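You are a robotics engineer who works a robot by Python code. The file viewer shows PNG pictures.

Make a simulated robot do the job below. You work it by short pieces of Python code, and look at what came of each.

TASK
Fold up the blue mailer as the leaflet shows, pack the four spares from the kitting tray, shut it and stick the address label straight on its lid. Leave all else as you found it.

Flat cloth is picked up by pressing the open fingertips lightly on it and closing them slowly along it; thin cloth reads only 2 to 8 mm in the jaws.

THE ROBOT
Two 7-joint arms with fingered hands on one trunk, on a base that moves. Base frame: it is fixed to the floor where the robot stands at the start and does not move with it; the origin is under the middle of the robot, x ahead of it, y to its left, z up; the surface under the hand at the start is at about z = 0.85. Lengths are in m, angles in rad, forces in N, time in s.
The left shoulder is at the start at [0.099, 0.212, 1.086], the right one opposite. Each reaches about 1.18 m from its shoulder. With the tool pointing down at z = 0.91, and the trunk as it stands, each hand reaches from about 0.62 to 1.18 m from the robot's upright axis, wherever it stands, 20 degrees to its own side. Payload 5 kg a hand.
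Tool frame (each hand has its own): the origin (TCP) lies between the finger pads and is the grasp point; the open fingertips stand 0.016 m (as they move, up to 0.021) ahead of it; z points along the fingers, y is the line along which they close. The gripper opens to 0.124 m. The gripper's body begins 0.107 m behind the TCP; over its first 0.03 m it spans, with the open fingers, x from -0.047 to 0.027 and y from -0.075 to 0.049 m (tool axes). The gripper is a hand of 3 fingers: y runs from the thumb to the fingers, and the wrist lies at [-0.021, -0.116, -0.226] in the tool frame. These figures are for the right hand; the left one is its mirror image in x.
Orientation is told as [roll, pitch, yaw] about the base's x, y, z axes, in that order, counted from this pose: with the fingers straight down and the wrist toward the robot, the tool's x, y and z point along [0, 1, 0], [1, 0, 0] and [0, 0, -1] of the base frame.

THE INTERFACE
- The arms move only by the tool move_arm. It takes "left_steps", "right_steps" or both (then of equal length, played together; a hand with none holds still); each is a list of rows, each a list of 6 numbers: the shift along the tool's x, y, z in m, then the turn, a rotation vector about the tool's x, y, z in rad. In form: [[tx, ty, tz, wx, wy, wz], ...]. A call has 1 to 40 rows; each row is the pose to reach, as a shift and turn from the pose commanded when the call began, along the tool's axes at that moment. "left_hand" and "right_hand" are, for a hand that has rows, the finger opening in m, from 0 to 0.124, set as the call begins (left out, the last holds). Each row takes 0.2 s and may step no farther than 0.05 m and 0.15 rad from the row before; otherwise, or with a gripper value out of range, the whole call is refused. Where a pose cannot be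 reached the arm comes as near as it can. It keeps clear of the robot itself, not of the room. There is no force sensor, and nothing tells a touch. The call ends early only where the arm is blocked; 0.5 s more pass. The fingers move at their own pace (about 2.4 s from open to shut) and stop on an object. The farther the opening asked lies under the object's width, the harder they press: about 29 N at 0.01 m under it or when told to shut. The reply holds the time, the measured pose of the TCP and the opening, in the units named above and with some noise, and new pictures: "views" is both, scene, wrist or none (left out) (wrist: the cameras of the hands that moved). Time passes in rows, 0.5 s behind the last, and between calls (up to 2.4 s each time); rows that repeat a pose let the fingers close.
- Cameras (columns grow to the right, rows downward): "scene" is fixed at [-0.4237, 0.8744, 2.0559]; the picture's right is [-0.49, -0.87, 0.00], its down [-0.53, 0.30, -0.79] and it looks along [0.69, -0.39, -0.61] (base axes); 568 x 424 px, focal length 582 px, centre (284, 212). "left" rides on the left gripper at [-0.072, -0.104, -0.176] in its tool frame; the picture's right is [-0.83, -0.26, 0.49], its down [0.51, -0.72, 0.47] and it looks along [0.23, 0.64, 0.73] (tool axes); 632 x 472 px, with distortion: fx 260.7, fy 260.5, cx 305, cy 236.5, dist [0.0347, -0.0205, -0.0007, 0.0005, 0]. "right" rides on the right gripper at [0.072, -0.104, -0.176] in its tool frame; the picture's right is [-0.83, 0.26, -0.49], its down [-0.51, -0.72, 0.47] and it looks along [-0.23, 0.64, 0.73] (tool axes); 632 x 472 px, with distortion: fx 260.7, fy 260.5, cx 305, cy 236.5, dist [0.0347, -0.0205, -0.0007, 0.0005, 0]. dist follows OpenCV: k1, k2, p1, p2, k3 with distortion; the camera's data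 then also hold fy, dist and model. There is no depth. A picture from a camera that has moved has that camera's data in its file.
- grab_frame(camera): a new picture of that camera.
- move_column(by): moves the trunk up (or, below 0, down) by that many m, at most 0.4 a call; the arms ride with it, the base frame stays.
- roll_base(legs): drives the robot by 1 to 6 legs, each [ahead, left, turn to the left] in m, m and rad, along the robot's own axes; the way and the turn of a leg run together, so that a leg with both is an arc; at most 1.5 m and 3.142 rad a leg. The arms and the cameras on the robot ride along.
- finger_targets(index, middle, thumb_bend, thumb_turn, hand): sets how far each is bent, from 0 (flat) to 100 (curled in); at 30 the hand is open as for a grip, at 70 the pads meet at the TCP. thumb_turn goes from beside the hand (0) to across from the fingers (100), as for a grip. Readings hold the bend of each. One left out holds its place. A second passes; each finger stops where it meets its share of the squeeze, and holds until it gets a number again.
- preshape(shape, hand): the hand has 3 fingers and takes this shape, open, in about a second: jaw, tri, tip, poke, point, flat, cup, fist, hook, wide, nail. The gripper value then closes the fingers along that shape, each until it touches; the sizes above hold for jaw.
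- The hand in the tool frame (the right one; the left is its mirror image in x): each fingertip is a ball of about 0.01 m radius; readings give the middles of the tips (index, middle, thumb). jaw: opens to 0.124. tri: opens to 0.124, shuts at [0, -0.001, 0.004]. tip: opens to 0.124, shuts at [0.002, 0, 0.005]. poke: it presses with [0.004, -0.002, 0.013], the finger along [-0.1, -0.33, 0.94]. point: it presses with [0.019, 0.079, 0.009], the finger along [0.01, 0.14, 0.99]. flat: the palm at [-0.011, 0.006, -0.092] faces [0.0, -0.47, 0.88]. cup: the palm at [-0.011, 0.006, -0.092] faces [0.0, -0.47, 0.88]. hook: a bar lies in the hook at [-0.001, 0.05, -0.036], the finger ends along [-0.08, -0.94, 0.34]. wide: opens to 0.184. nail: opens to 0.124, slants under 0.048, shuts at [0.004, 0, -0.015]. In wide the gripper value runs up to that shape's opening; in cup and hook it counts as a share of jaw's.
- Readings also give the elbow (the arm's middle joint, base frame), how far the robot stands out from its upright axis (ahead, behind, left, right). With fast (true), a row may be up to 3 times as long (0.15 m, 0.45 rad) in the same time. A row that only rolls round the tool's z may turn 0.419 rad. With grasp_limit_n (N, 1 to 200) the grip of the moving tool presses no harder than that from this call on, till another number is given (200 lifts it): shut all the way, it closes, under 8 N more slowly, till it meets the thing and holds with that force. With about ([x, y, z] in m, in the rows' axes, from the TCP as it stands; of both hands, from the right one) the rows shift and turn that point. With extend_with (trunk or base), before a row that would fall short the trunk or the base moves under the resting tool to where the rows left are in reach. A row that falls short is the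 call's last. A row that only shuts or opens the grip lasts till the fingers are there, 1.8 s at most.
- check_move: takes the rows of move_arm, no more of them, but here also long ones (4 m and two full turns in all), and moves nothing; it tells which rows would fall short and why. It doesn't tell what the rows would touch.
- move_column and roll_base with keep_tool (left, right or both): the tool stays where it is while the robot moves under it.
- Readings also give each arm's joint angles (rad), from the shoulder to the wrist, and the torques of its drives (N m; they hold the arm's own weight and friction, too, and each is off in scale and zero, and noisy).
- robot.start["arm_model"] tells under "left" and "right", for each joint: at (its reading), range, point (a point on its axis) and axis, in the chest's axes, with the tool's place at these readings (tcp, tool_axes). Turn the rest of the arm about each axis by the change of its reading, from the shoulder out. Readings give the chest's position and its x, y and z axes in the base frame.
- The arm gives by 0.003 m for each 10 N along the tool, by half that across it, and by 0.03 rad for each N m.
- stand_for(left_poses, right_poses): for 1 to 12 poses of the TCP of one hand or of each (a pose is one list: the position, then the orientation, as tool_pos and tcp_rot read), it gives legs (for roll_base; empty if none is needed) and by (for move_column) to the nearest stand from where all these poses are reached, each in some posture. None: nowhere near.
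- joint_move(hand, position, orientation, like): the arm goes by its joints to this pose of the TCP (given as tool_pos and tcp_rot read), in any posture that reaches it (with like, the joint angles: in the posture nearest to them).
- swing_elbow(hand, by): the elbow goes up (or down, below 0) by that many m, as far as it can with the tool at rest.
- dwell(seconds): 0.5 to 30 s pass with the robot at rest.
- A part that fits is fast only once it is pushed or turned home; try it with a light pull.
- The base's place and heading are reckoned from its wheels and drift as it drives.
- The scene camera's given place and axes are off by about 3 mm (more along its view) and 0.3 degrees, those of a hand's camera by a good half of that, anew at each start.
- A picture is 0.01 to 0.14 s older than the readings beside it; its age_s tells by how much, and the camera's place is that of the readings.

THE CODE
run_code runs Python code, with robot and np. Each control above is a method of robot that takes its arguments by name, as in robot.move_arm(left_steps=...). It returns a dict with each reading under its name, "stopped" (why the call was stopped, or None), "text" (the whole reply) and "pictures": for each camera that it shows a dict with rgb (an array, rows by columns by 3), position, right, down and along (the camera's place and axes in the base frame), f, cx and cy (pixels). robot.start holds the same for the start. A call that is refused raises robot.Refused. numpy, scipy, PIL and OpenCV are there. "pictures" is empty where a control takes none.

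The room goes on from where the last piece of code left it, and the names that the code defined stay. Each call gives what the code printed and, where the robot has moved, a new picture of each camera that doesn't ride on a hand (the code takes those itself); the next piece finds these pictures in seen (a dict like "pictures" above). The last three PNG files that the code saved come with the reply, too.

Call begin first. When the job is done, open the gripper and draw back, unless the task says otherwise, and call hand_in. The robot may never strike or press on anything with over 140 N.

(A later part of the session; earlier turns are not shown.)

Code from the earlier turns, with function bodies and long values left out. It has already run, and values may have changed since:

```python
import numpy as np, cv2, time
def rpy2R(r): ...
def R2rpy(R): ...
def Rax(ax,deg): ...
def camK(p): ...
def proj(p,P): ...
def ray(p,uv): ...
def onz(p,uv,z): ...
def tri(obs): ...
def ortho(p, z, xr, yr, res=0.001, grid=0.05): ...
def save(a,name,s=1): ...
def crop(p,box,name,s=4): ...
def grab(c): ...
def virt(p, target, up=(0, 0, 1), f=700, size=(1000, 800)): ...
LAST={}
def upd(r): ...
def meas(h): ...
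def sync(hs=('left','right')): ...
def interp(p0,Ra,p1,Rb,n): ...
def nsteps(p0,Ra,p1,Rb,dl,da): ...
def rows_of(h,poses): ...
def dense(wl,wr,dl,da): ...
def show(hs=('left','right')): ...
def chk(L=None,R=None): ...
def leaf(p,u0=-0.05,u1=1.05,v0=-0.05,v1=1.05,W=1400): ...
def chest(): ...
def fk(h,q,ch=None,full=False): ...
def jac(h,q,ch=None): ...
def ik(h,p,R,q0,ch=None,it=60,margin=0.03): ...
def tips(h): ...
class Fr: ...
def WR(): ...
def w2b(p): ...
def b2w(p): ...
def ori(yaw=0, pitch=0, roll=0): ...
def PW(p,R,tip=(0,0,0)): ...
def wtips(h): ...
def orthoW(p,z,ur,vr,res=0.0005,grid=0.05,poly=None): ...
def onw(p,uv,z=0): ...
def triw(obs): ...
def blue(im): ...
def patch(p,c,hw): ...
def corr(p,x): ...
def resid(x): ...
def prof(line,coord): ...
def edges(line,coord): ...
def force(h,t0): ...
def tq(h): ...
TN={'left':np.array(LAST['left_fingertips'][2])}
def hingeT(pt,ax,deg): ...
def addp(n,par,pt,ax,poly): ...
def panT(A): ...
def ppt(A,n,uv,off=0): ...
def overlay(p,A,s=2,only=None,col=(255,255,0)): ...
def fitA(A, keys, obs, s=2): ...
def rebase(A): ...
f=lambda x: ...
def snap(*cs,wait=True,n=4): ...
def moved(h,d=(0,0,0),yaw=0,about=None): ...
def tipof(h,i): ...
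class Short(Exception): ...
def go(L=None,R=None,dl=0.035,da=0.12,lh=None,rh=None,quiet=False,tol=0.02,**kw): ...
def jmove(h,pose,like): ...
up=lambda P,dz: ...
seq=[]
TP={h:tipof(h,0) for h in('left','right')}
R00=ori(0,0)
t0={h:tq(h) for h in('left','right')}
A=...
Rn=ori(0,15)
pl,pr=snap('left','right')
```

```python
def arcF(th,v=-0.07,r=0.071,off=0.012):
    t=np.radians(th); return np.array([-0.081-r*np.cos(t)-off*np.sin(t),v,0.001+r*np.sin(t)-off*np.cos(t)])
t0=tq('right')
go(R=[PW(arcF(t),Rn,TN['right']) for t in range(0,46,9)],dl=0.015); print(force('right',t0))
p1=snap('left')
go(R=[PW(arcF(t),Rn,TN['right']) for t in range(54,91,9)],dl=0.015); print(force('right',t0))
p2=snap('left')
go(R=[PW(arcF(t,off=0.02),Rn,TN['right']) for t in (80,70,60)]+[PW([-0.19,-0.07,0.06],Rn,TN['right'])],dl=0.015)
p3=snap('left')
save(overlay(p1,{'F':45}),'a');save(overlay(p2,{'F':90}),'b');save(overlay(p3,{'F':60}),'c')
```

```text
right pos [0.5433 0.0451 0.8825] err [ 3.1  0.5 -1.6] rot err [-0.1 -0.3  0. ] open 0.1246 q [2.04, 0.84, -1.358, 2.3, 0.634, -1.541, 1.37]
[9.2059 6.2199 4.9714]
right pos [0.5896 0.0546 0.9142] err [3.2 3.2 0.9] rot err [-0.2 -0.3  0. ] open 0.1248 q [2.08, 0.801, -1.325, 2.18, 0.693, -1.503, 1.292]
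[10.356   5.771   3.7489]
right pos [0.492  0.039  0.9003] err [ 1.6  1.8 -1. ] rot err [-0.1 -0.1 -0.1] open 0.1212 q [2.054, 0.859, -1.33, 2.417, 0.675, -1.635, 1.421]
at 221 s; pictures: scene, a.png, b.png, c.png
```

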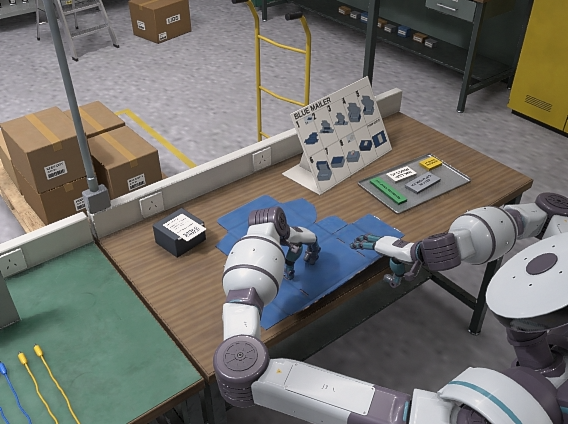

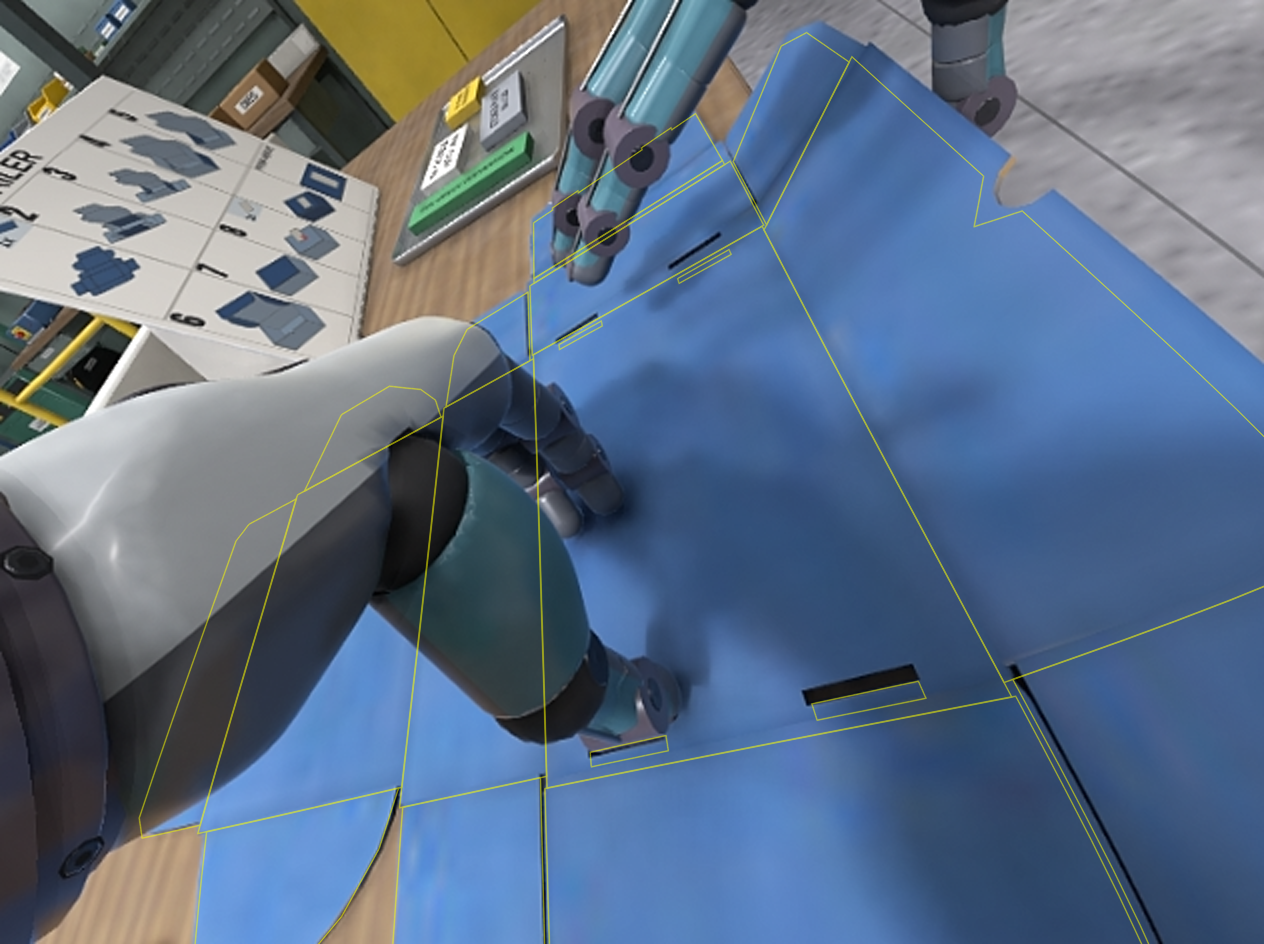

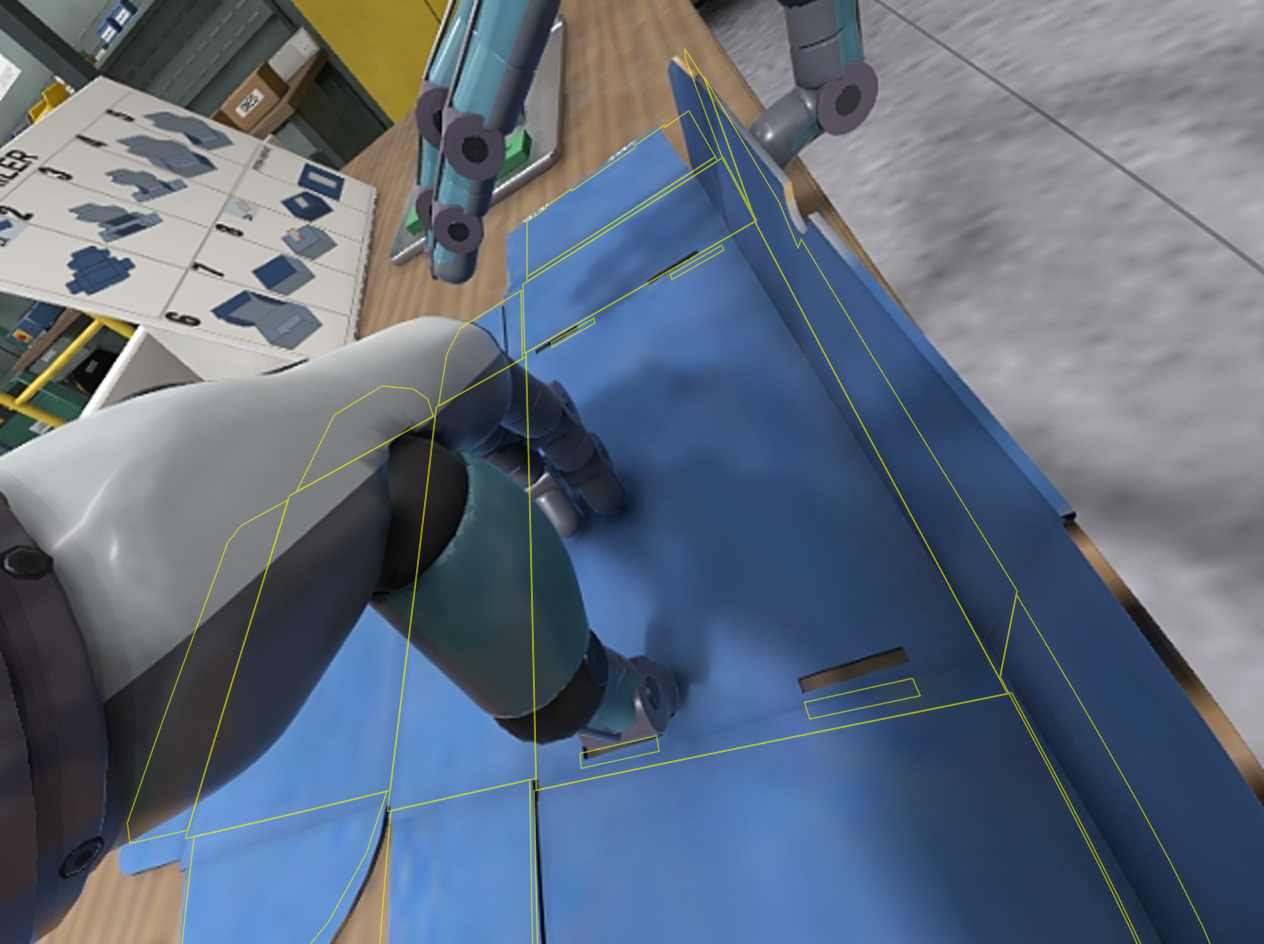

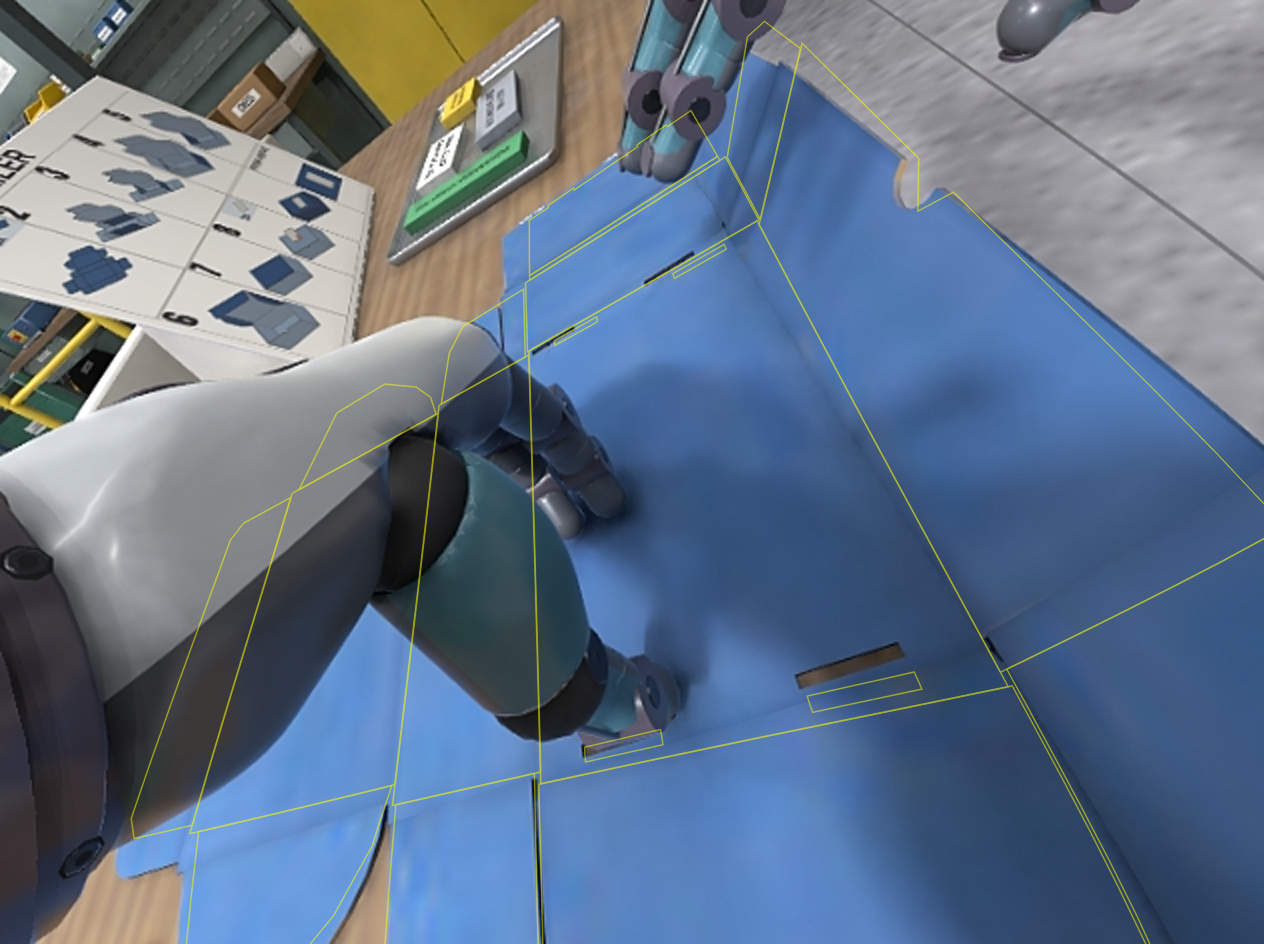

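```python
A2=fitA({'F':80},['du','dv','yaw','F'],[(p2,'base',(-.0435,.1215),(853,669)),(p2,'base',(-.0435,-.1215),(672,268)),(p2,'base',(.0435,-.1215),(556,339)),(p2,'F',(-.162,.124),(1072,517)),(p2,'F',(-.162,.011),(815,213)),(p2,'base',(.164,.116),(385,805))])
A3=fitA({'F':55},['du','dv','yaw','F'],[(p3,'base',(-.0435,.1215),(848,665)),(p3,'base',(-.0435,-.1215),(668,268)),(p3,'base',(.0435,-.1215),(552,340)),(p3,'F',(-.162,-.124),(781,62)),(p3,'F',(-.162,.011),(942,187)),(p3,'base',(.164,.116),(385,805))])
A=A3; rebase(A)
```

```text
{'du': 0.0062, 'dv': -0.0044, 'yaw': 3.371, 'F': 81.0089} res px [ 0.1  2.6  0.6 -0.2 -0.4  0.7 -0.1 -0.9 -0.6 -0.8  0.6 -0.7]
{'du': 0.0096, 'dv': -0.0049, 'yaw': 4.1972, 'F': 49.2564} res px [ 0.1  0.3 -0.2  1.  -0.2  1.3  0.4  0.1 -0.3  0.2  1.5 -1.1]
W [0.6438 0.1286 0.85  ] 12.589199999999998
at 221 s; pictures: none, as the robot has not moved
```

```python
go(R=PW([-0.17,-0.03,0.10],ori(0,15),TN['right']),L=moved('left',(0,0.0,0.06)),quiet=True)
upd(robot.finger_targets(index=95,middle=95,hand='right'))
go(L=[PW([0.12,0.14,0.14],ori(-30,0)),PW([0.28,0.06,0.14],ori(-15,0))])
upd(robot.finger_targets(thumb_turn=0,thumb_bend=30,hand='left'))
upd(robot.finger_targets(index=78,middle=78,hand='left')); upd(robot.dwell(seconds=1))
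for h in('left','right'): print(LAST[h+'_bend'],LAST[h+'_fingertips'])
chk(L=[PW([0.42,0.0,0.14],ori(-15,0)),PW([0.42,0.0,0.03],ori(-15,0))])
pl,pr=snap('left','right')
save(overlay(pl,A),'l');save(overlay(pr,A),'r'); save(virt(pr,meas('left')[0],f=1200)['rgb'],'v')
```

```text
left pos [0.9044 0.2481 0.9905] err [ 0.4 -0.1  0.5] rot err [ 0.   0.2 -0.2] open 0.0703 q [2.405, 0.19, -1.613, 0.648, 1.491, -1.094, 0.325]
[78.0, 78.0, 34.0, 27.0] [[-0.0078, -0.0101, -0.0118], [0.0134, -0.0083, -0.0138], [-0.118, -0.0541, -0.0567]]
[95.0, 95.0, 50.0, 100.0] [[0.0078, -0.0142, -0.0589], [-0.0143, -0.0138, -0.0584], [0.0026, -0.0308, -0.0161]]
left hand would fall short: row 1, 2 (row 1: the arm is stretched; short by 0.123 m and 0.0 rad; no clear posture reaches the last pose from here; it does with the base 0.2 m ahead and 0.0 to the left; with extend_with the robot looks for a place from which the rows are in reach)
left fingertips at the last pose, as now bent (base frame): [[1.043, 0.213, 0.892], [1.046, 0.235, 0.894], [0.995, 0.105, 0.937]]
at 230 s; pictures: scene, l.png, r.png, v.png
```

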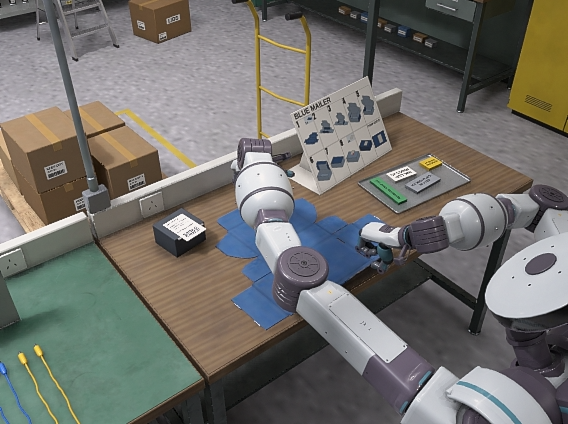

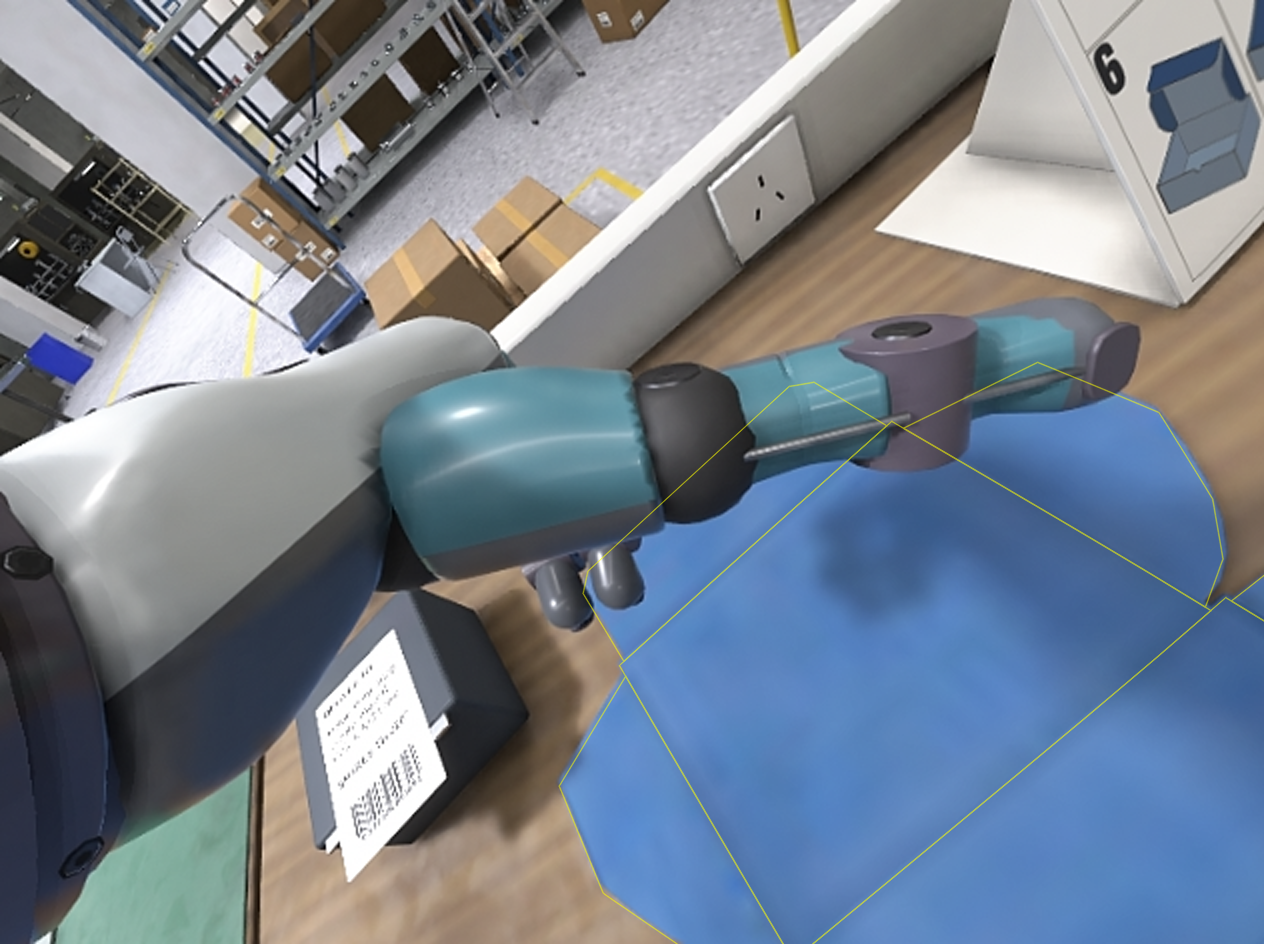

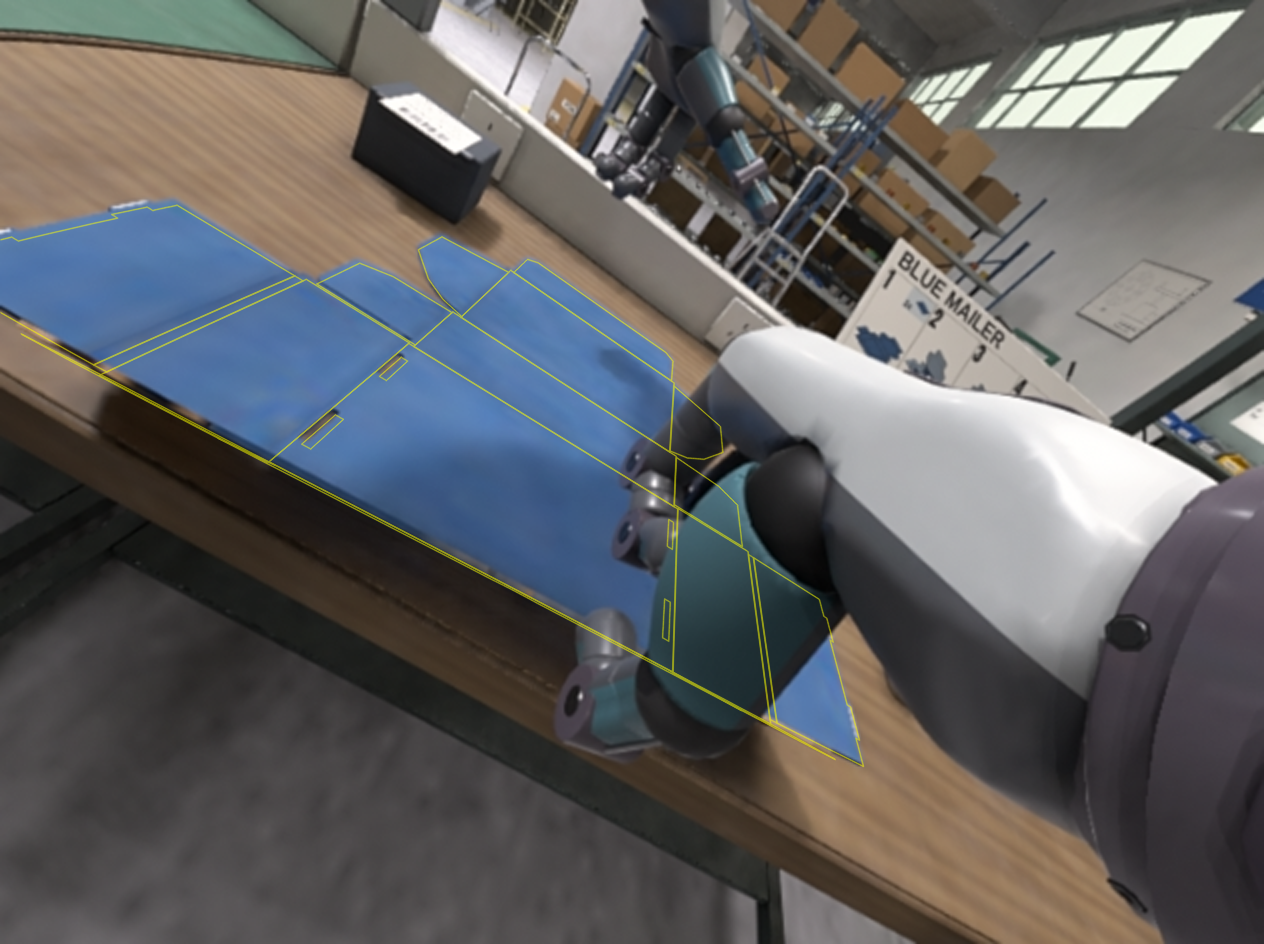

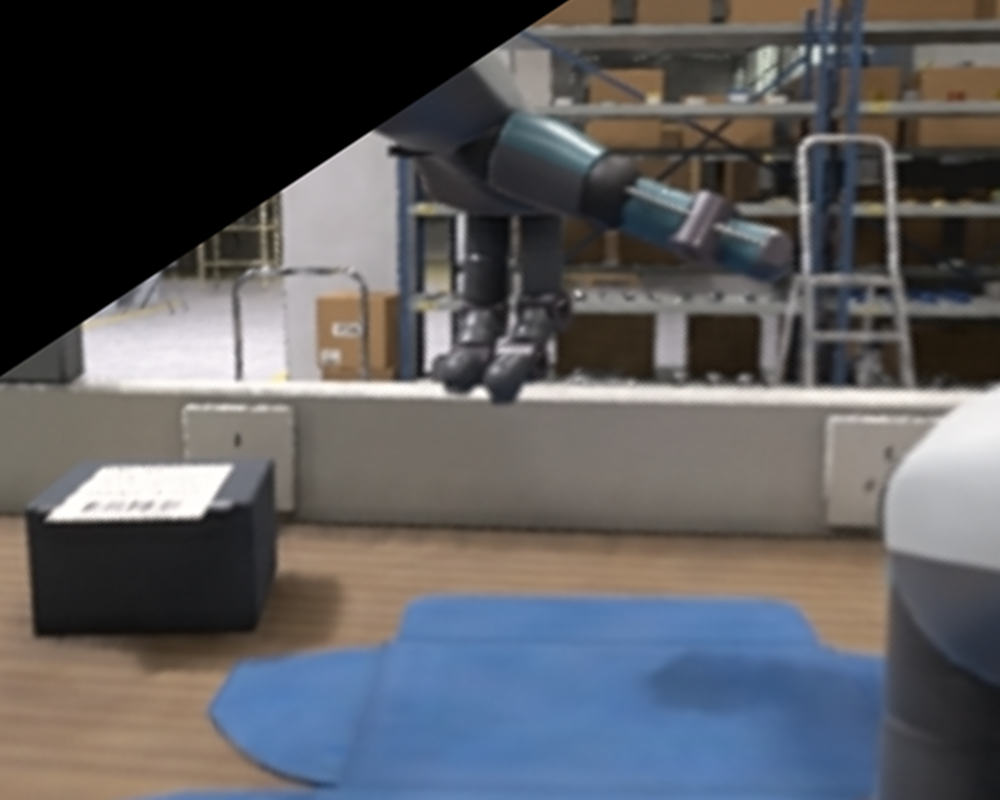

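```python
go(L=PW([0.12,0.28,0.12],ori(-50,10)))
upd(robot.finger_targets(index=3,middle=3,thumb_turn=0,thumb_bend=10,hand='left')); upd(robot.dwell(seconds=2.5))
print(LAST['left_bend'],LAST['left_fingertips'])
TP['left']=tipof('left',0); TN['right']=tipof('right',2)
chk(L=[PW([0.20,0.23,0.10],ori(-65,33),TP['left']),PW([0.22,0.10,0.09],ori(-70,33),TP['left']),PW([0.16,0.10,0.14],ori(-85,33),TP['left']),PW([0.0,0.10,0.14],ori(-90,33),TP['left'])])
go(L=PW([0.20,0.23,0.10],ori(-65,33),TP['left']))
def notch(th):
    t=np.radians(th); return np.array([-0.081-0.070*np.cos(t)+0.012,0,0.001+0.070*np.sin(t)+0.010])
Rn=ori(0,15)
go(R=[PW(notch(49)+[0,0,0.03],Rn,TN['right']),PW(notch(49)+[0,0,0.004],Rn,TN['right'])],dl=0.015)
pl,pr=snap('left','right')
save(overlay(pl,A),'l');save(overlay(pr,A),'r')
```

```text
left pos [0.699  0.4257 0.9711] err [-0.9 -2.3  1.1] rot err [-0.  -0.4  0.1] open 0.1402 q [2.276, 0.925, -1.429, 1.435, 1.815, -0.965, -0.321]
[3.0, 3.0, 6.0, 4.0] [[-0.0145, 0.1146, -0.0263], [0.0162, 0.1264, -0.0187], [-0.1338, -0.0531, -0.1082]]
every row is in reach
left fingertips at the last pose, as now bent (base frame): [[0.622, 0.226, 0.99], [0.655, 0.22, 0.99], [0.465, 0.381, 0.967]]
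left pos [0.7519 0.4698 0.8643] err [ 1.4 -0.5 -1.2] rot err [-0.3 -0.2 -0. ] open 0.2061 q [1.868, 0.833, -1.077, 1.066, 2.339, -0.963, -1.208]
right pos [0.5692 0.11   0.9108] err [3.9 1.6 0.6] rot err [-0.3  0.1 -0.2] open 0.0313 q [2.08, 0.703, -1.342, 2.176, 0.681, -1.524, 1.309]
at 240 s; pictures: scene, l.png, r.png
```

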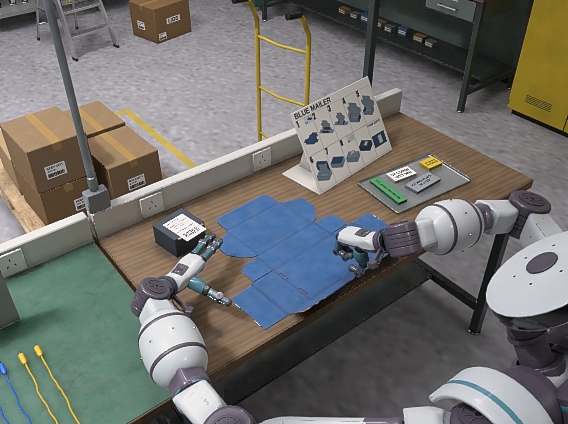

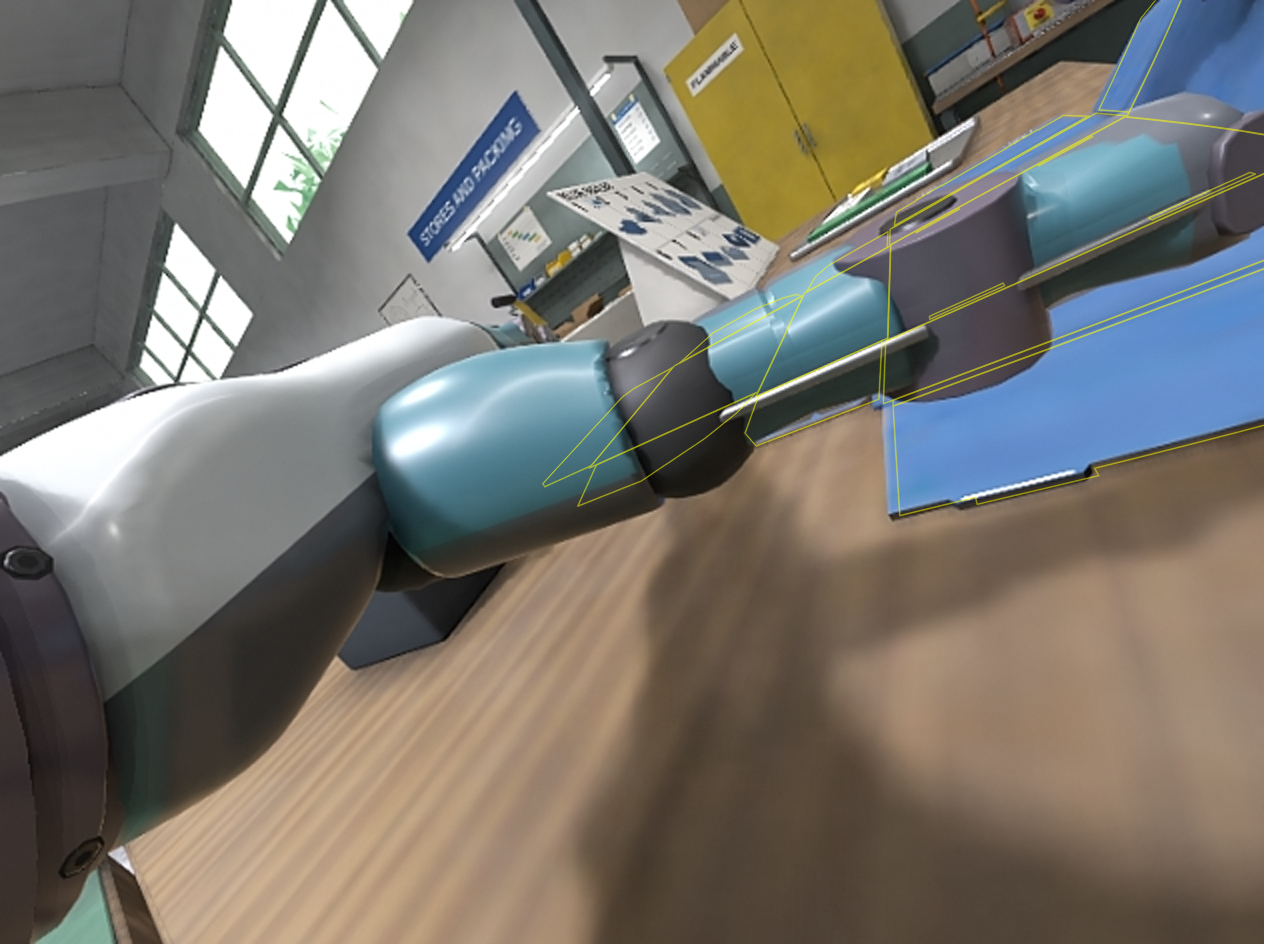

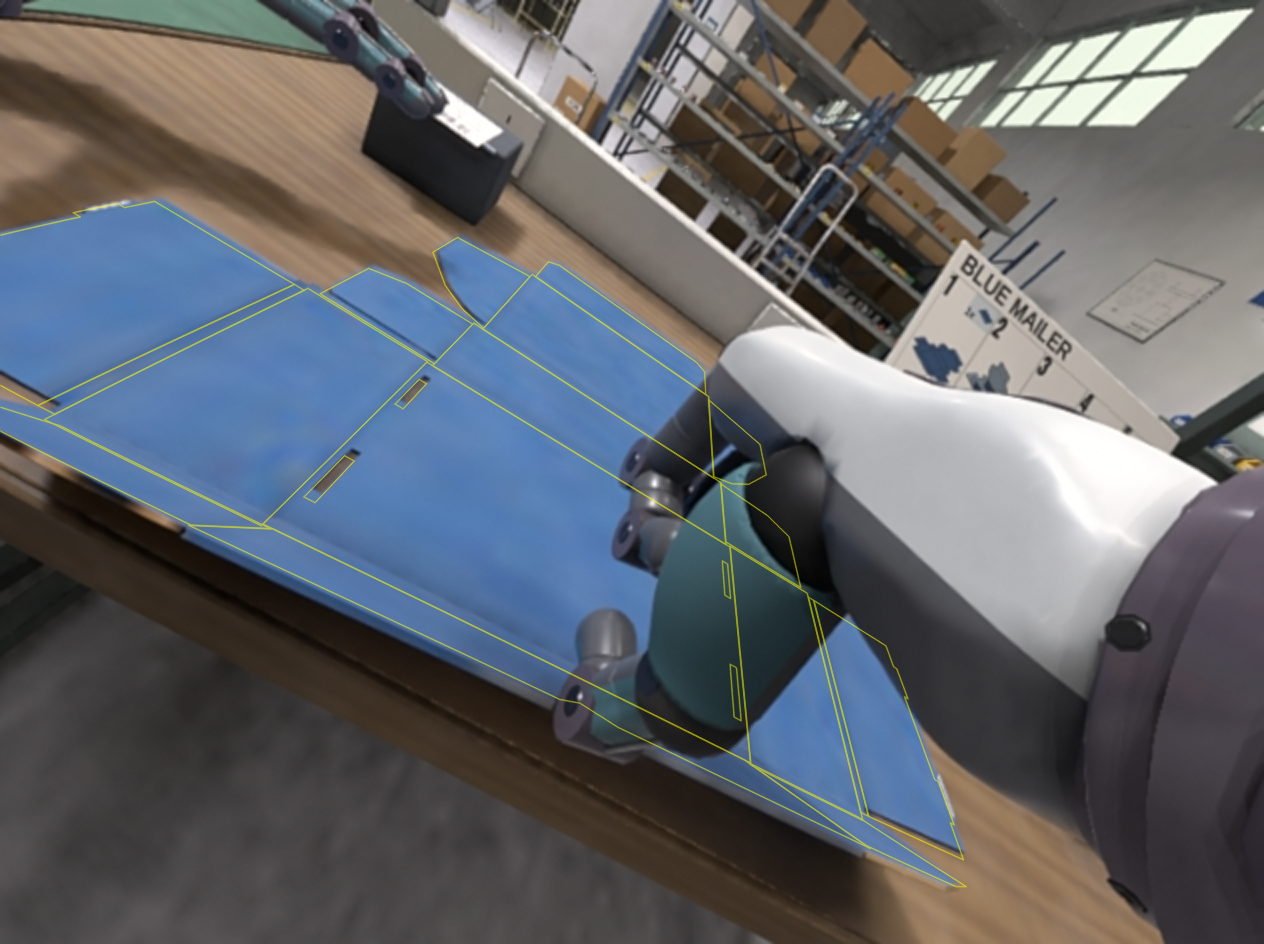

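```python
go(L=PW([0.19,0.24,0.10],ori(-68,33,-15),TP['left']),quiet=True); print(wtips('left'))
go(R=[PW(notch(t),Rn,TN['right']) for t in (45,38,31,24,17,10)],dl=0.008)
pr,ps=snap('right','scene')
B=dict(A); B.update(tilt=-22,du=-0.081+0.081*np.cos(np.radians(22)),dz=0.081*np.sin(np.radians(22)),F=32,B=-7,lid=-3)
save(overlay(pr,B),'r');save(overlay(ps,B,3)[400:1100,450:1400],'s')
```

```text
[[0.1912 0.2409 0.0989]
 [0.224  0.2392 0.091 ]
 [0.0099 0.3658 0.1083]]
right pos [0.5457 0.1049 0.8662] err [2.8 1.5 0.6] rot err [-0.2  0.1 -0.1] open 0.0312 q [2.028, 0.723, -1.386, 2.236, 0.602, -1.524, 1.36]
at 244 s; pictures: scene, r.png, s.png
```

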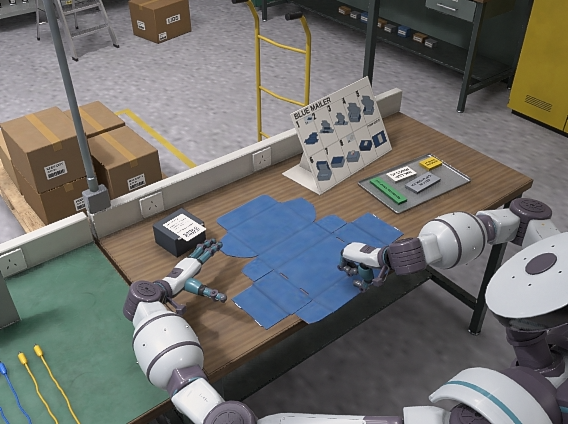

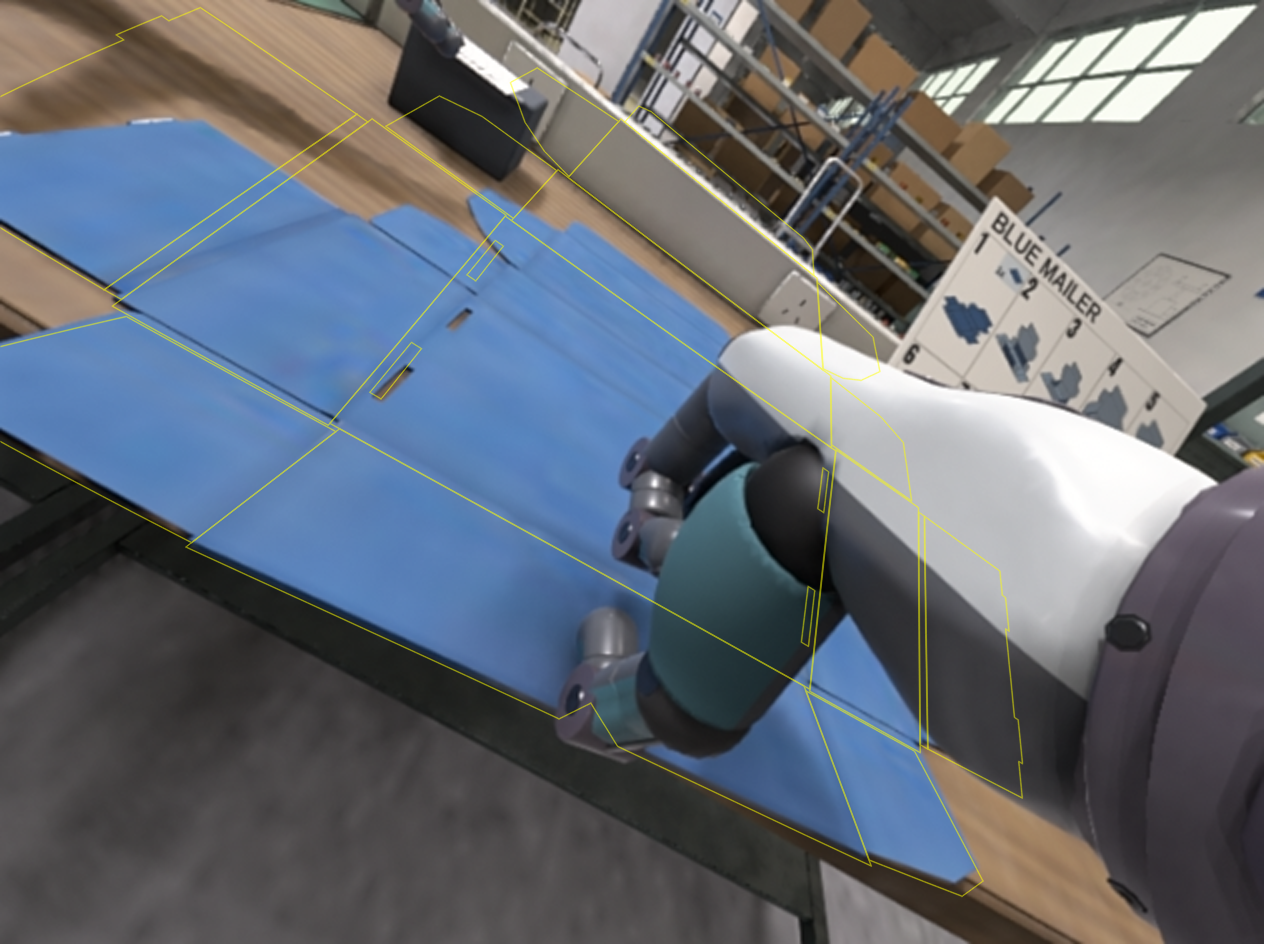

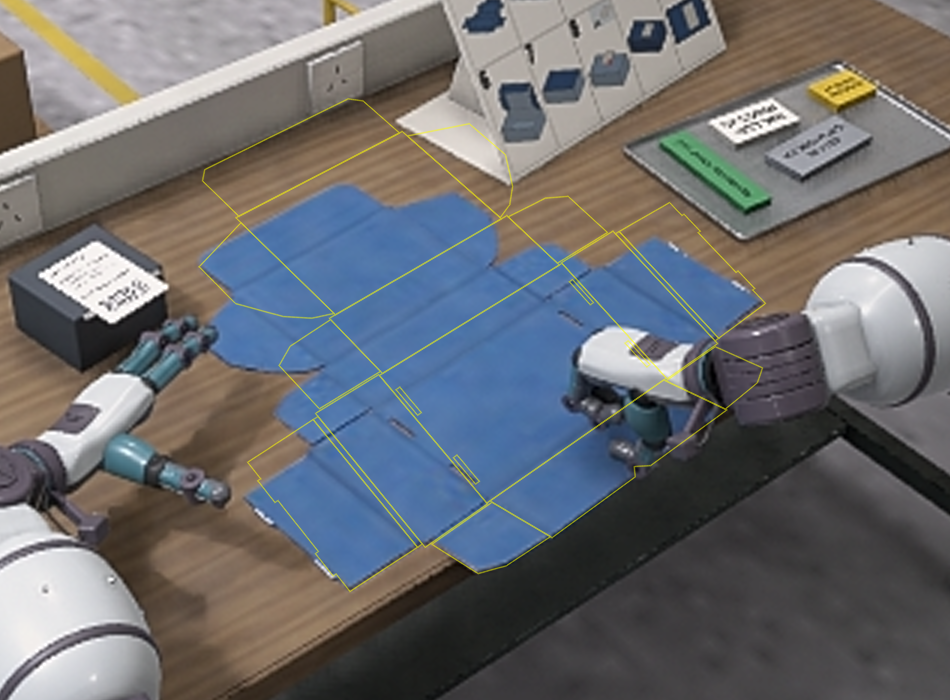

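```python
p0=pr
go(R=[PW(notch(t),Rn,TN['right']) for t in (17,24,31,38,45,52,60)],dl=0.01)
go(R=PW([-0.08,-0.06,0.10],ori(20,0),TN['right']),quiet=True)
pr,ps=snap('right','scene')
save(overlay(p0,{'F':10}),'a');save(overlay(pr,{'F':40}),'r');save(overlay(ps,{'F':40},3)[400:1100,450:1400],'s')
```

```text
right pos [0.5787 0.1132 0.9124] err [ 2.7  2.4 -1.6] rot err [-0.2  0.  -0.1] open 0.0312 q [2.084, 0.695, -1.335, 2.149, 0.684, -1.515, 1.292]
at 248 s; pictures: scene, a.png, r.png, s.png
```

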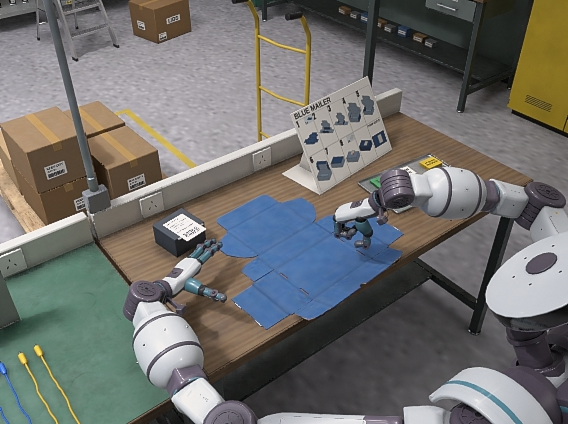

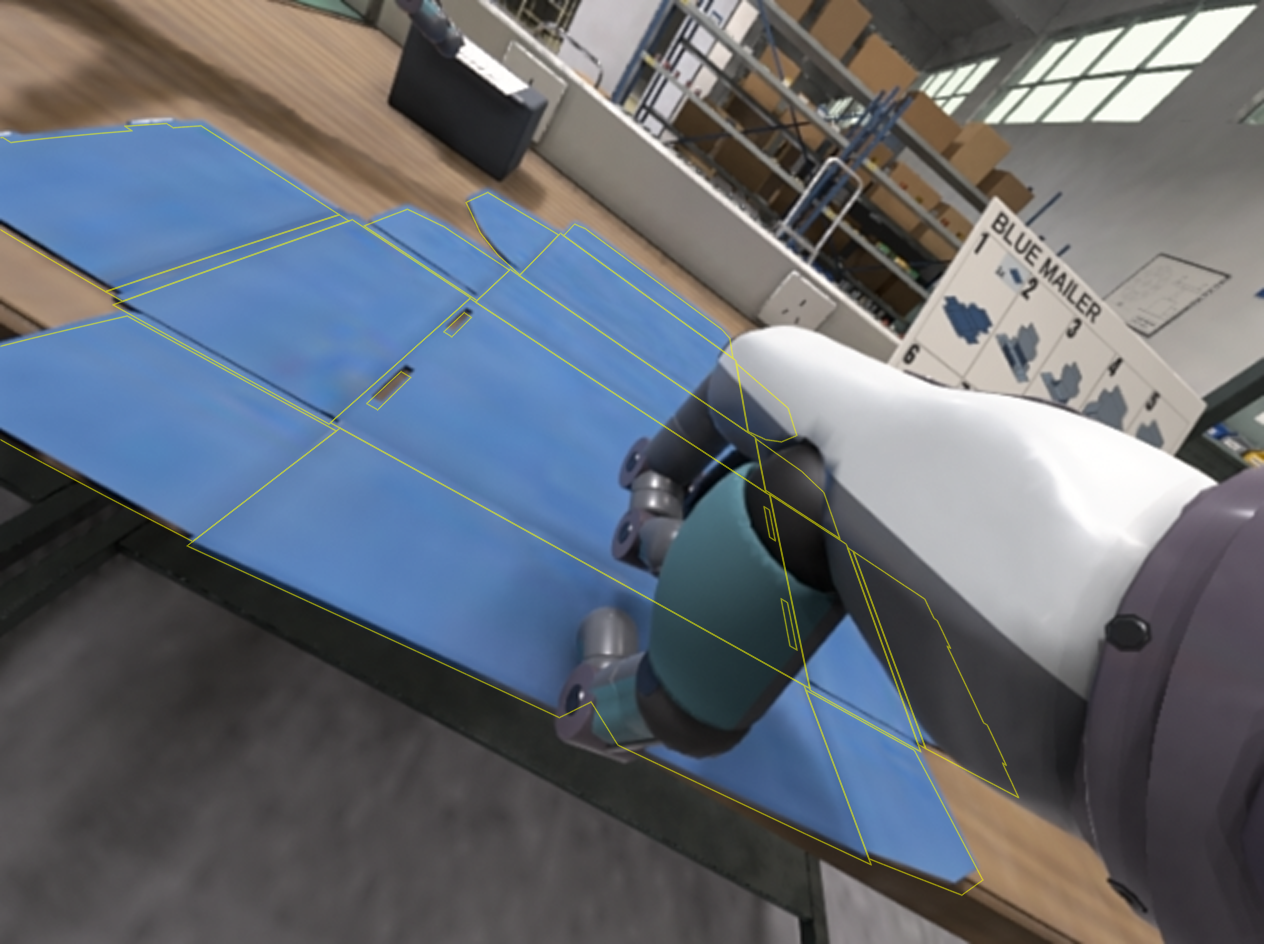

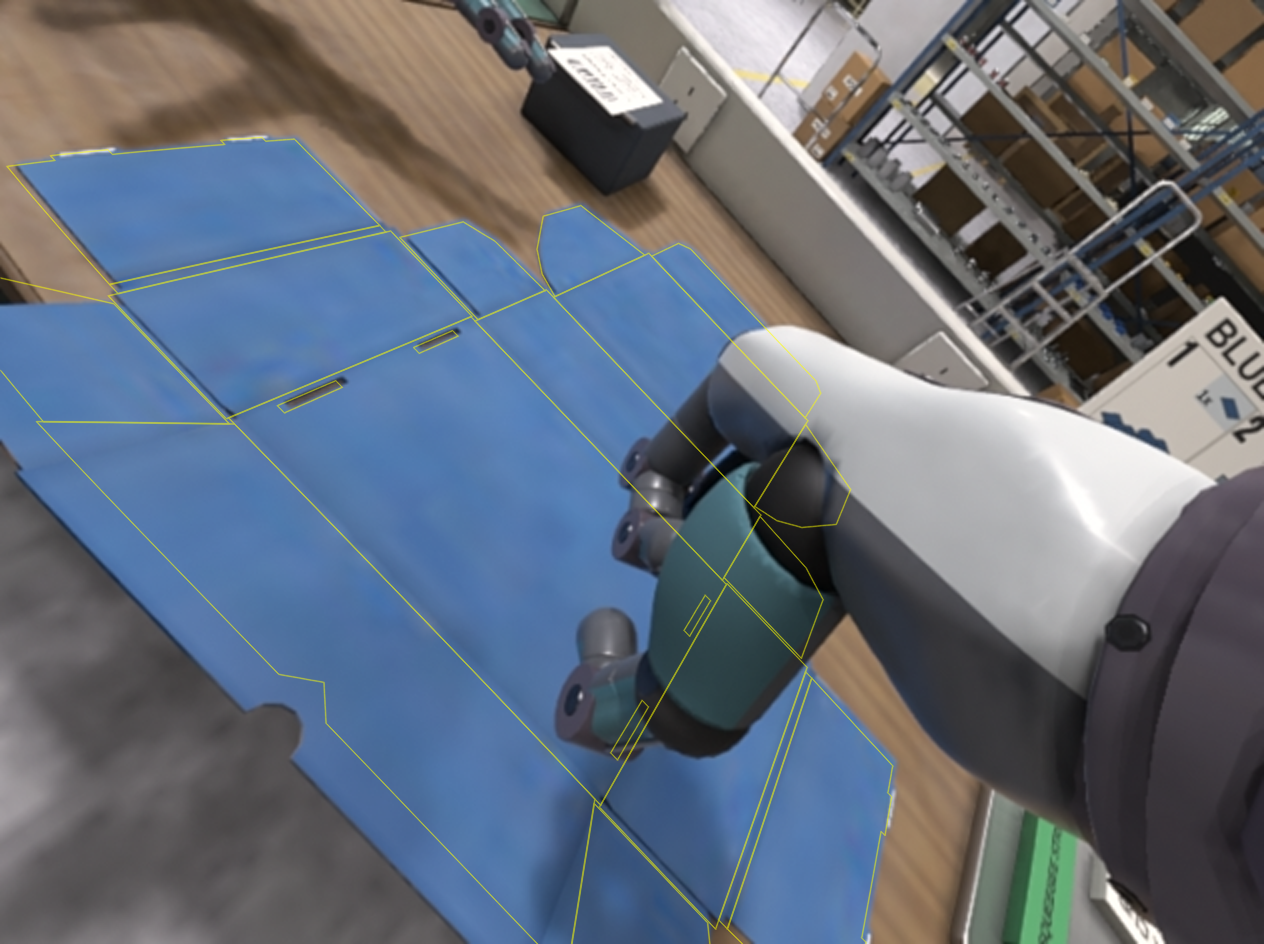

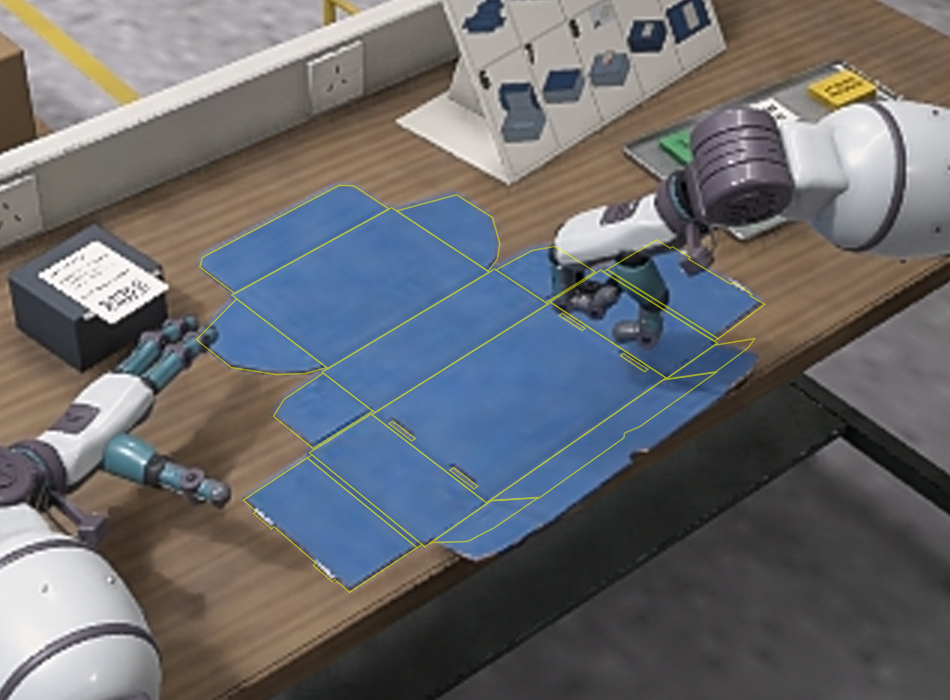

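```python
A=fitA({'F':20},['F'],[(pr,'F',(-.162,.124),(18,471)),(pr,'F',(-.162,.011),(245,712)),(pr,'F',(-.162,-.011),(290,760))])
go(L=PW([0.08,0.28,0.15],ori(-70,5)),R=PW([-0.17,-0.10,0.10],ori(0,15),TN['right']),quiet=True)
upd(robot.preshape(shape='jaw',hand='left')); upd(robot.dwell(seconds=1.5))
go(L=[PW([0.05,0.085,0.10],ori(-85,0)),PW([0.05,0.08,0.035],ori(-85,0))],quiet=True)
t0=tq('left')
go(L=PW([0.05,0.08,0.006],ori(-85,0)),dl=0.008); print(force('left',t0),wtips('left'),LAST['left_bend'])
Rn=ori(0,15)
go(R=[PW([-0.19,-0.06,0.04],Rn,TN['right']),PW([-0.19,-0.06,0.003],Rn,TN['right']),PW(arcF(14,-0.06),Rn,TN['right'])],dl=0.015)
go(R=[PW(arcF(t,-0.06),Rn,TN['right']) for t in range(20,101,10)],dl=0.015)
pl=snap('left'); save(overlay(pl,{'F':100}),'l')
```

```text
{'F': 24.5179} res px [-4.4 -2.3 -1.2 -0.3 -0.9 -0.6]
left pos [0.6747 0.2177 0.8653] err [-0.5  0.1  9.3] rot err [-1.2 -0.9  0.1] open 0.1165 q [2.145, 0.618, -1.403, 1.379, 1.901, -1.147, -0.707]
[ -0.7916  -0.419  -20.0099] [[0.048  0.0105 0.0118]
 [0.0706 0.0094 0.0137]
 [0.0434 0.1524 0.0119]] [31.0, 30.0, 34.0, 97.0]
right pos [0.5426 0.0425 0.8472] err [ 1.2  0.9 -1.8] rot err [-0.1 -0.3  0.1] open 0.0312 q [1.988, 0.878, -1.393, 2.297, 0.581, -1.426, 1.326]
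right pos [0.6148 0.0578 0.9146] err [ 2.8  0.5 -0.8] rot err [-0.1 -0.2  0.1] open 0.0327 q [2.089, 0.806, -1.335, 2.11, 0.721, -1.393, 1.203]
at 264 s; pictures: scene, l.png
```

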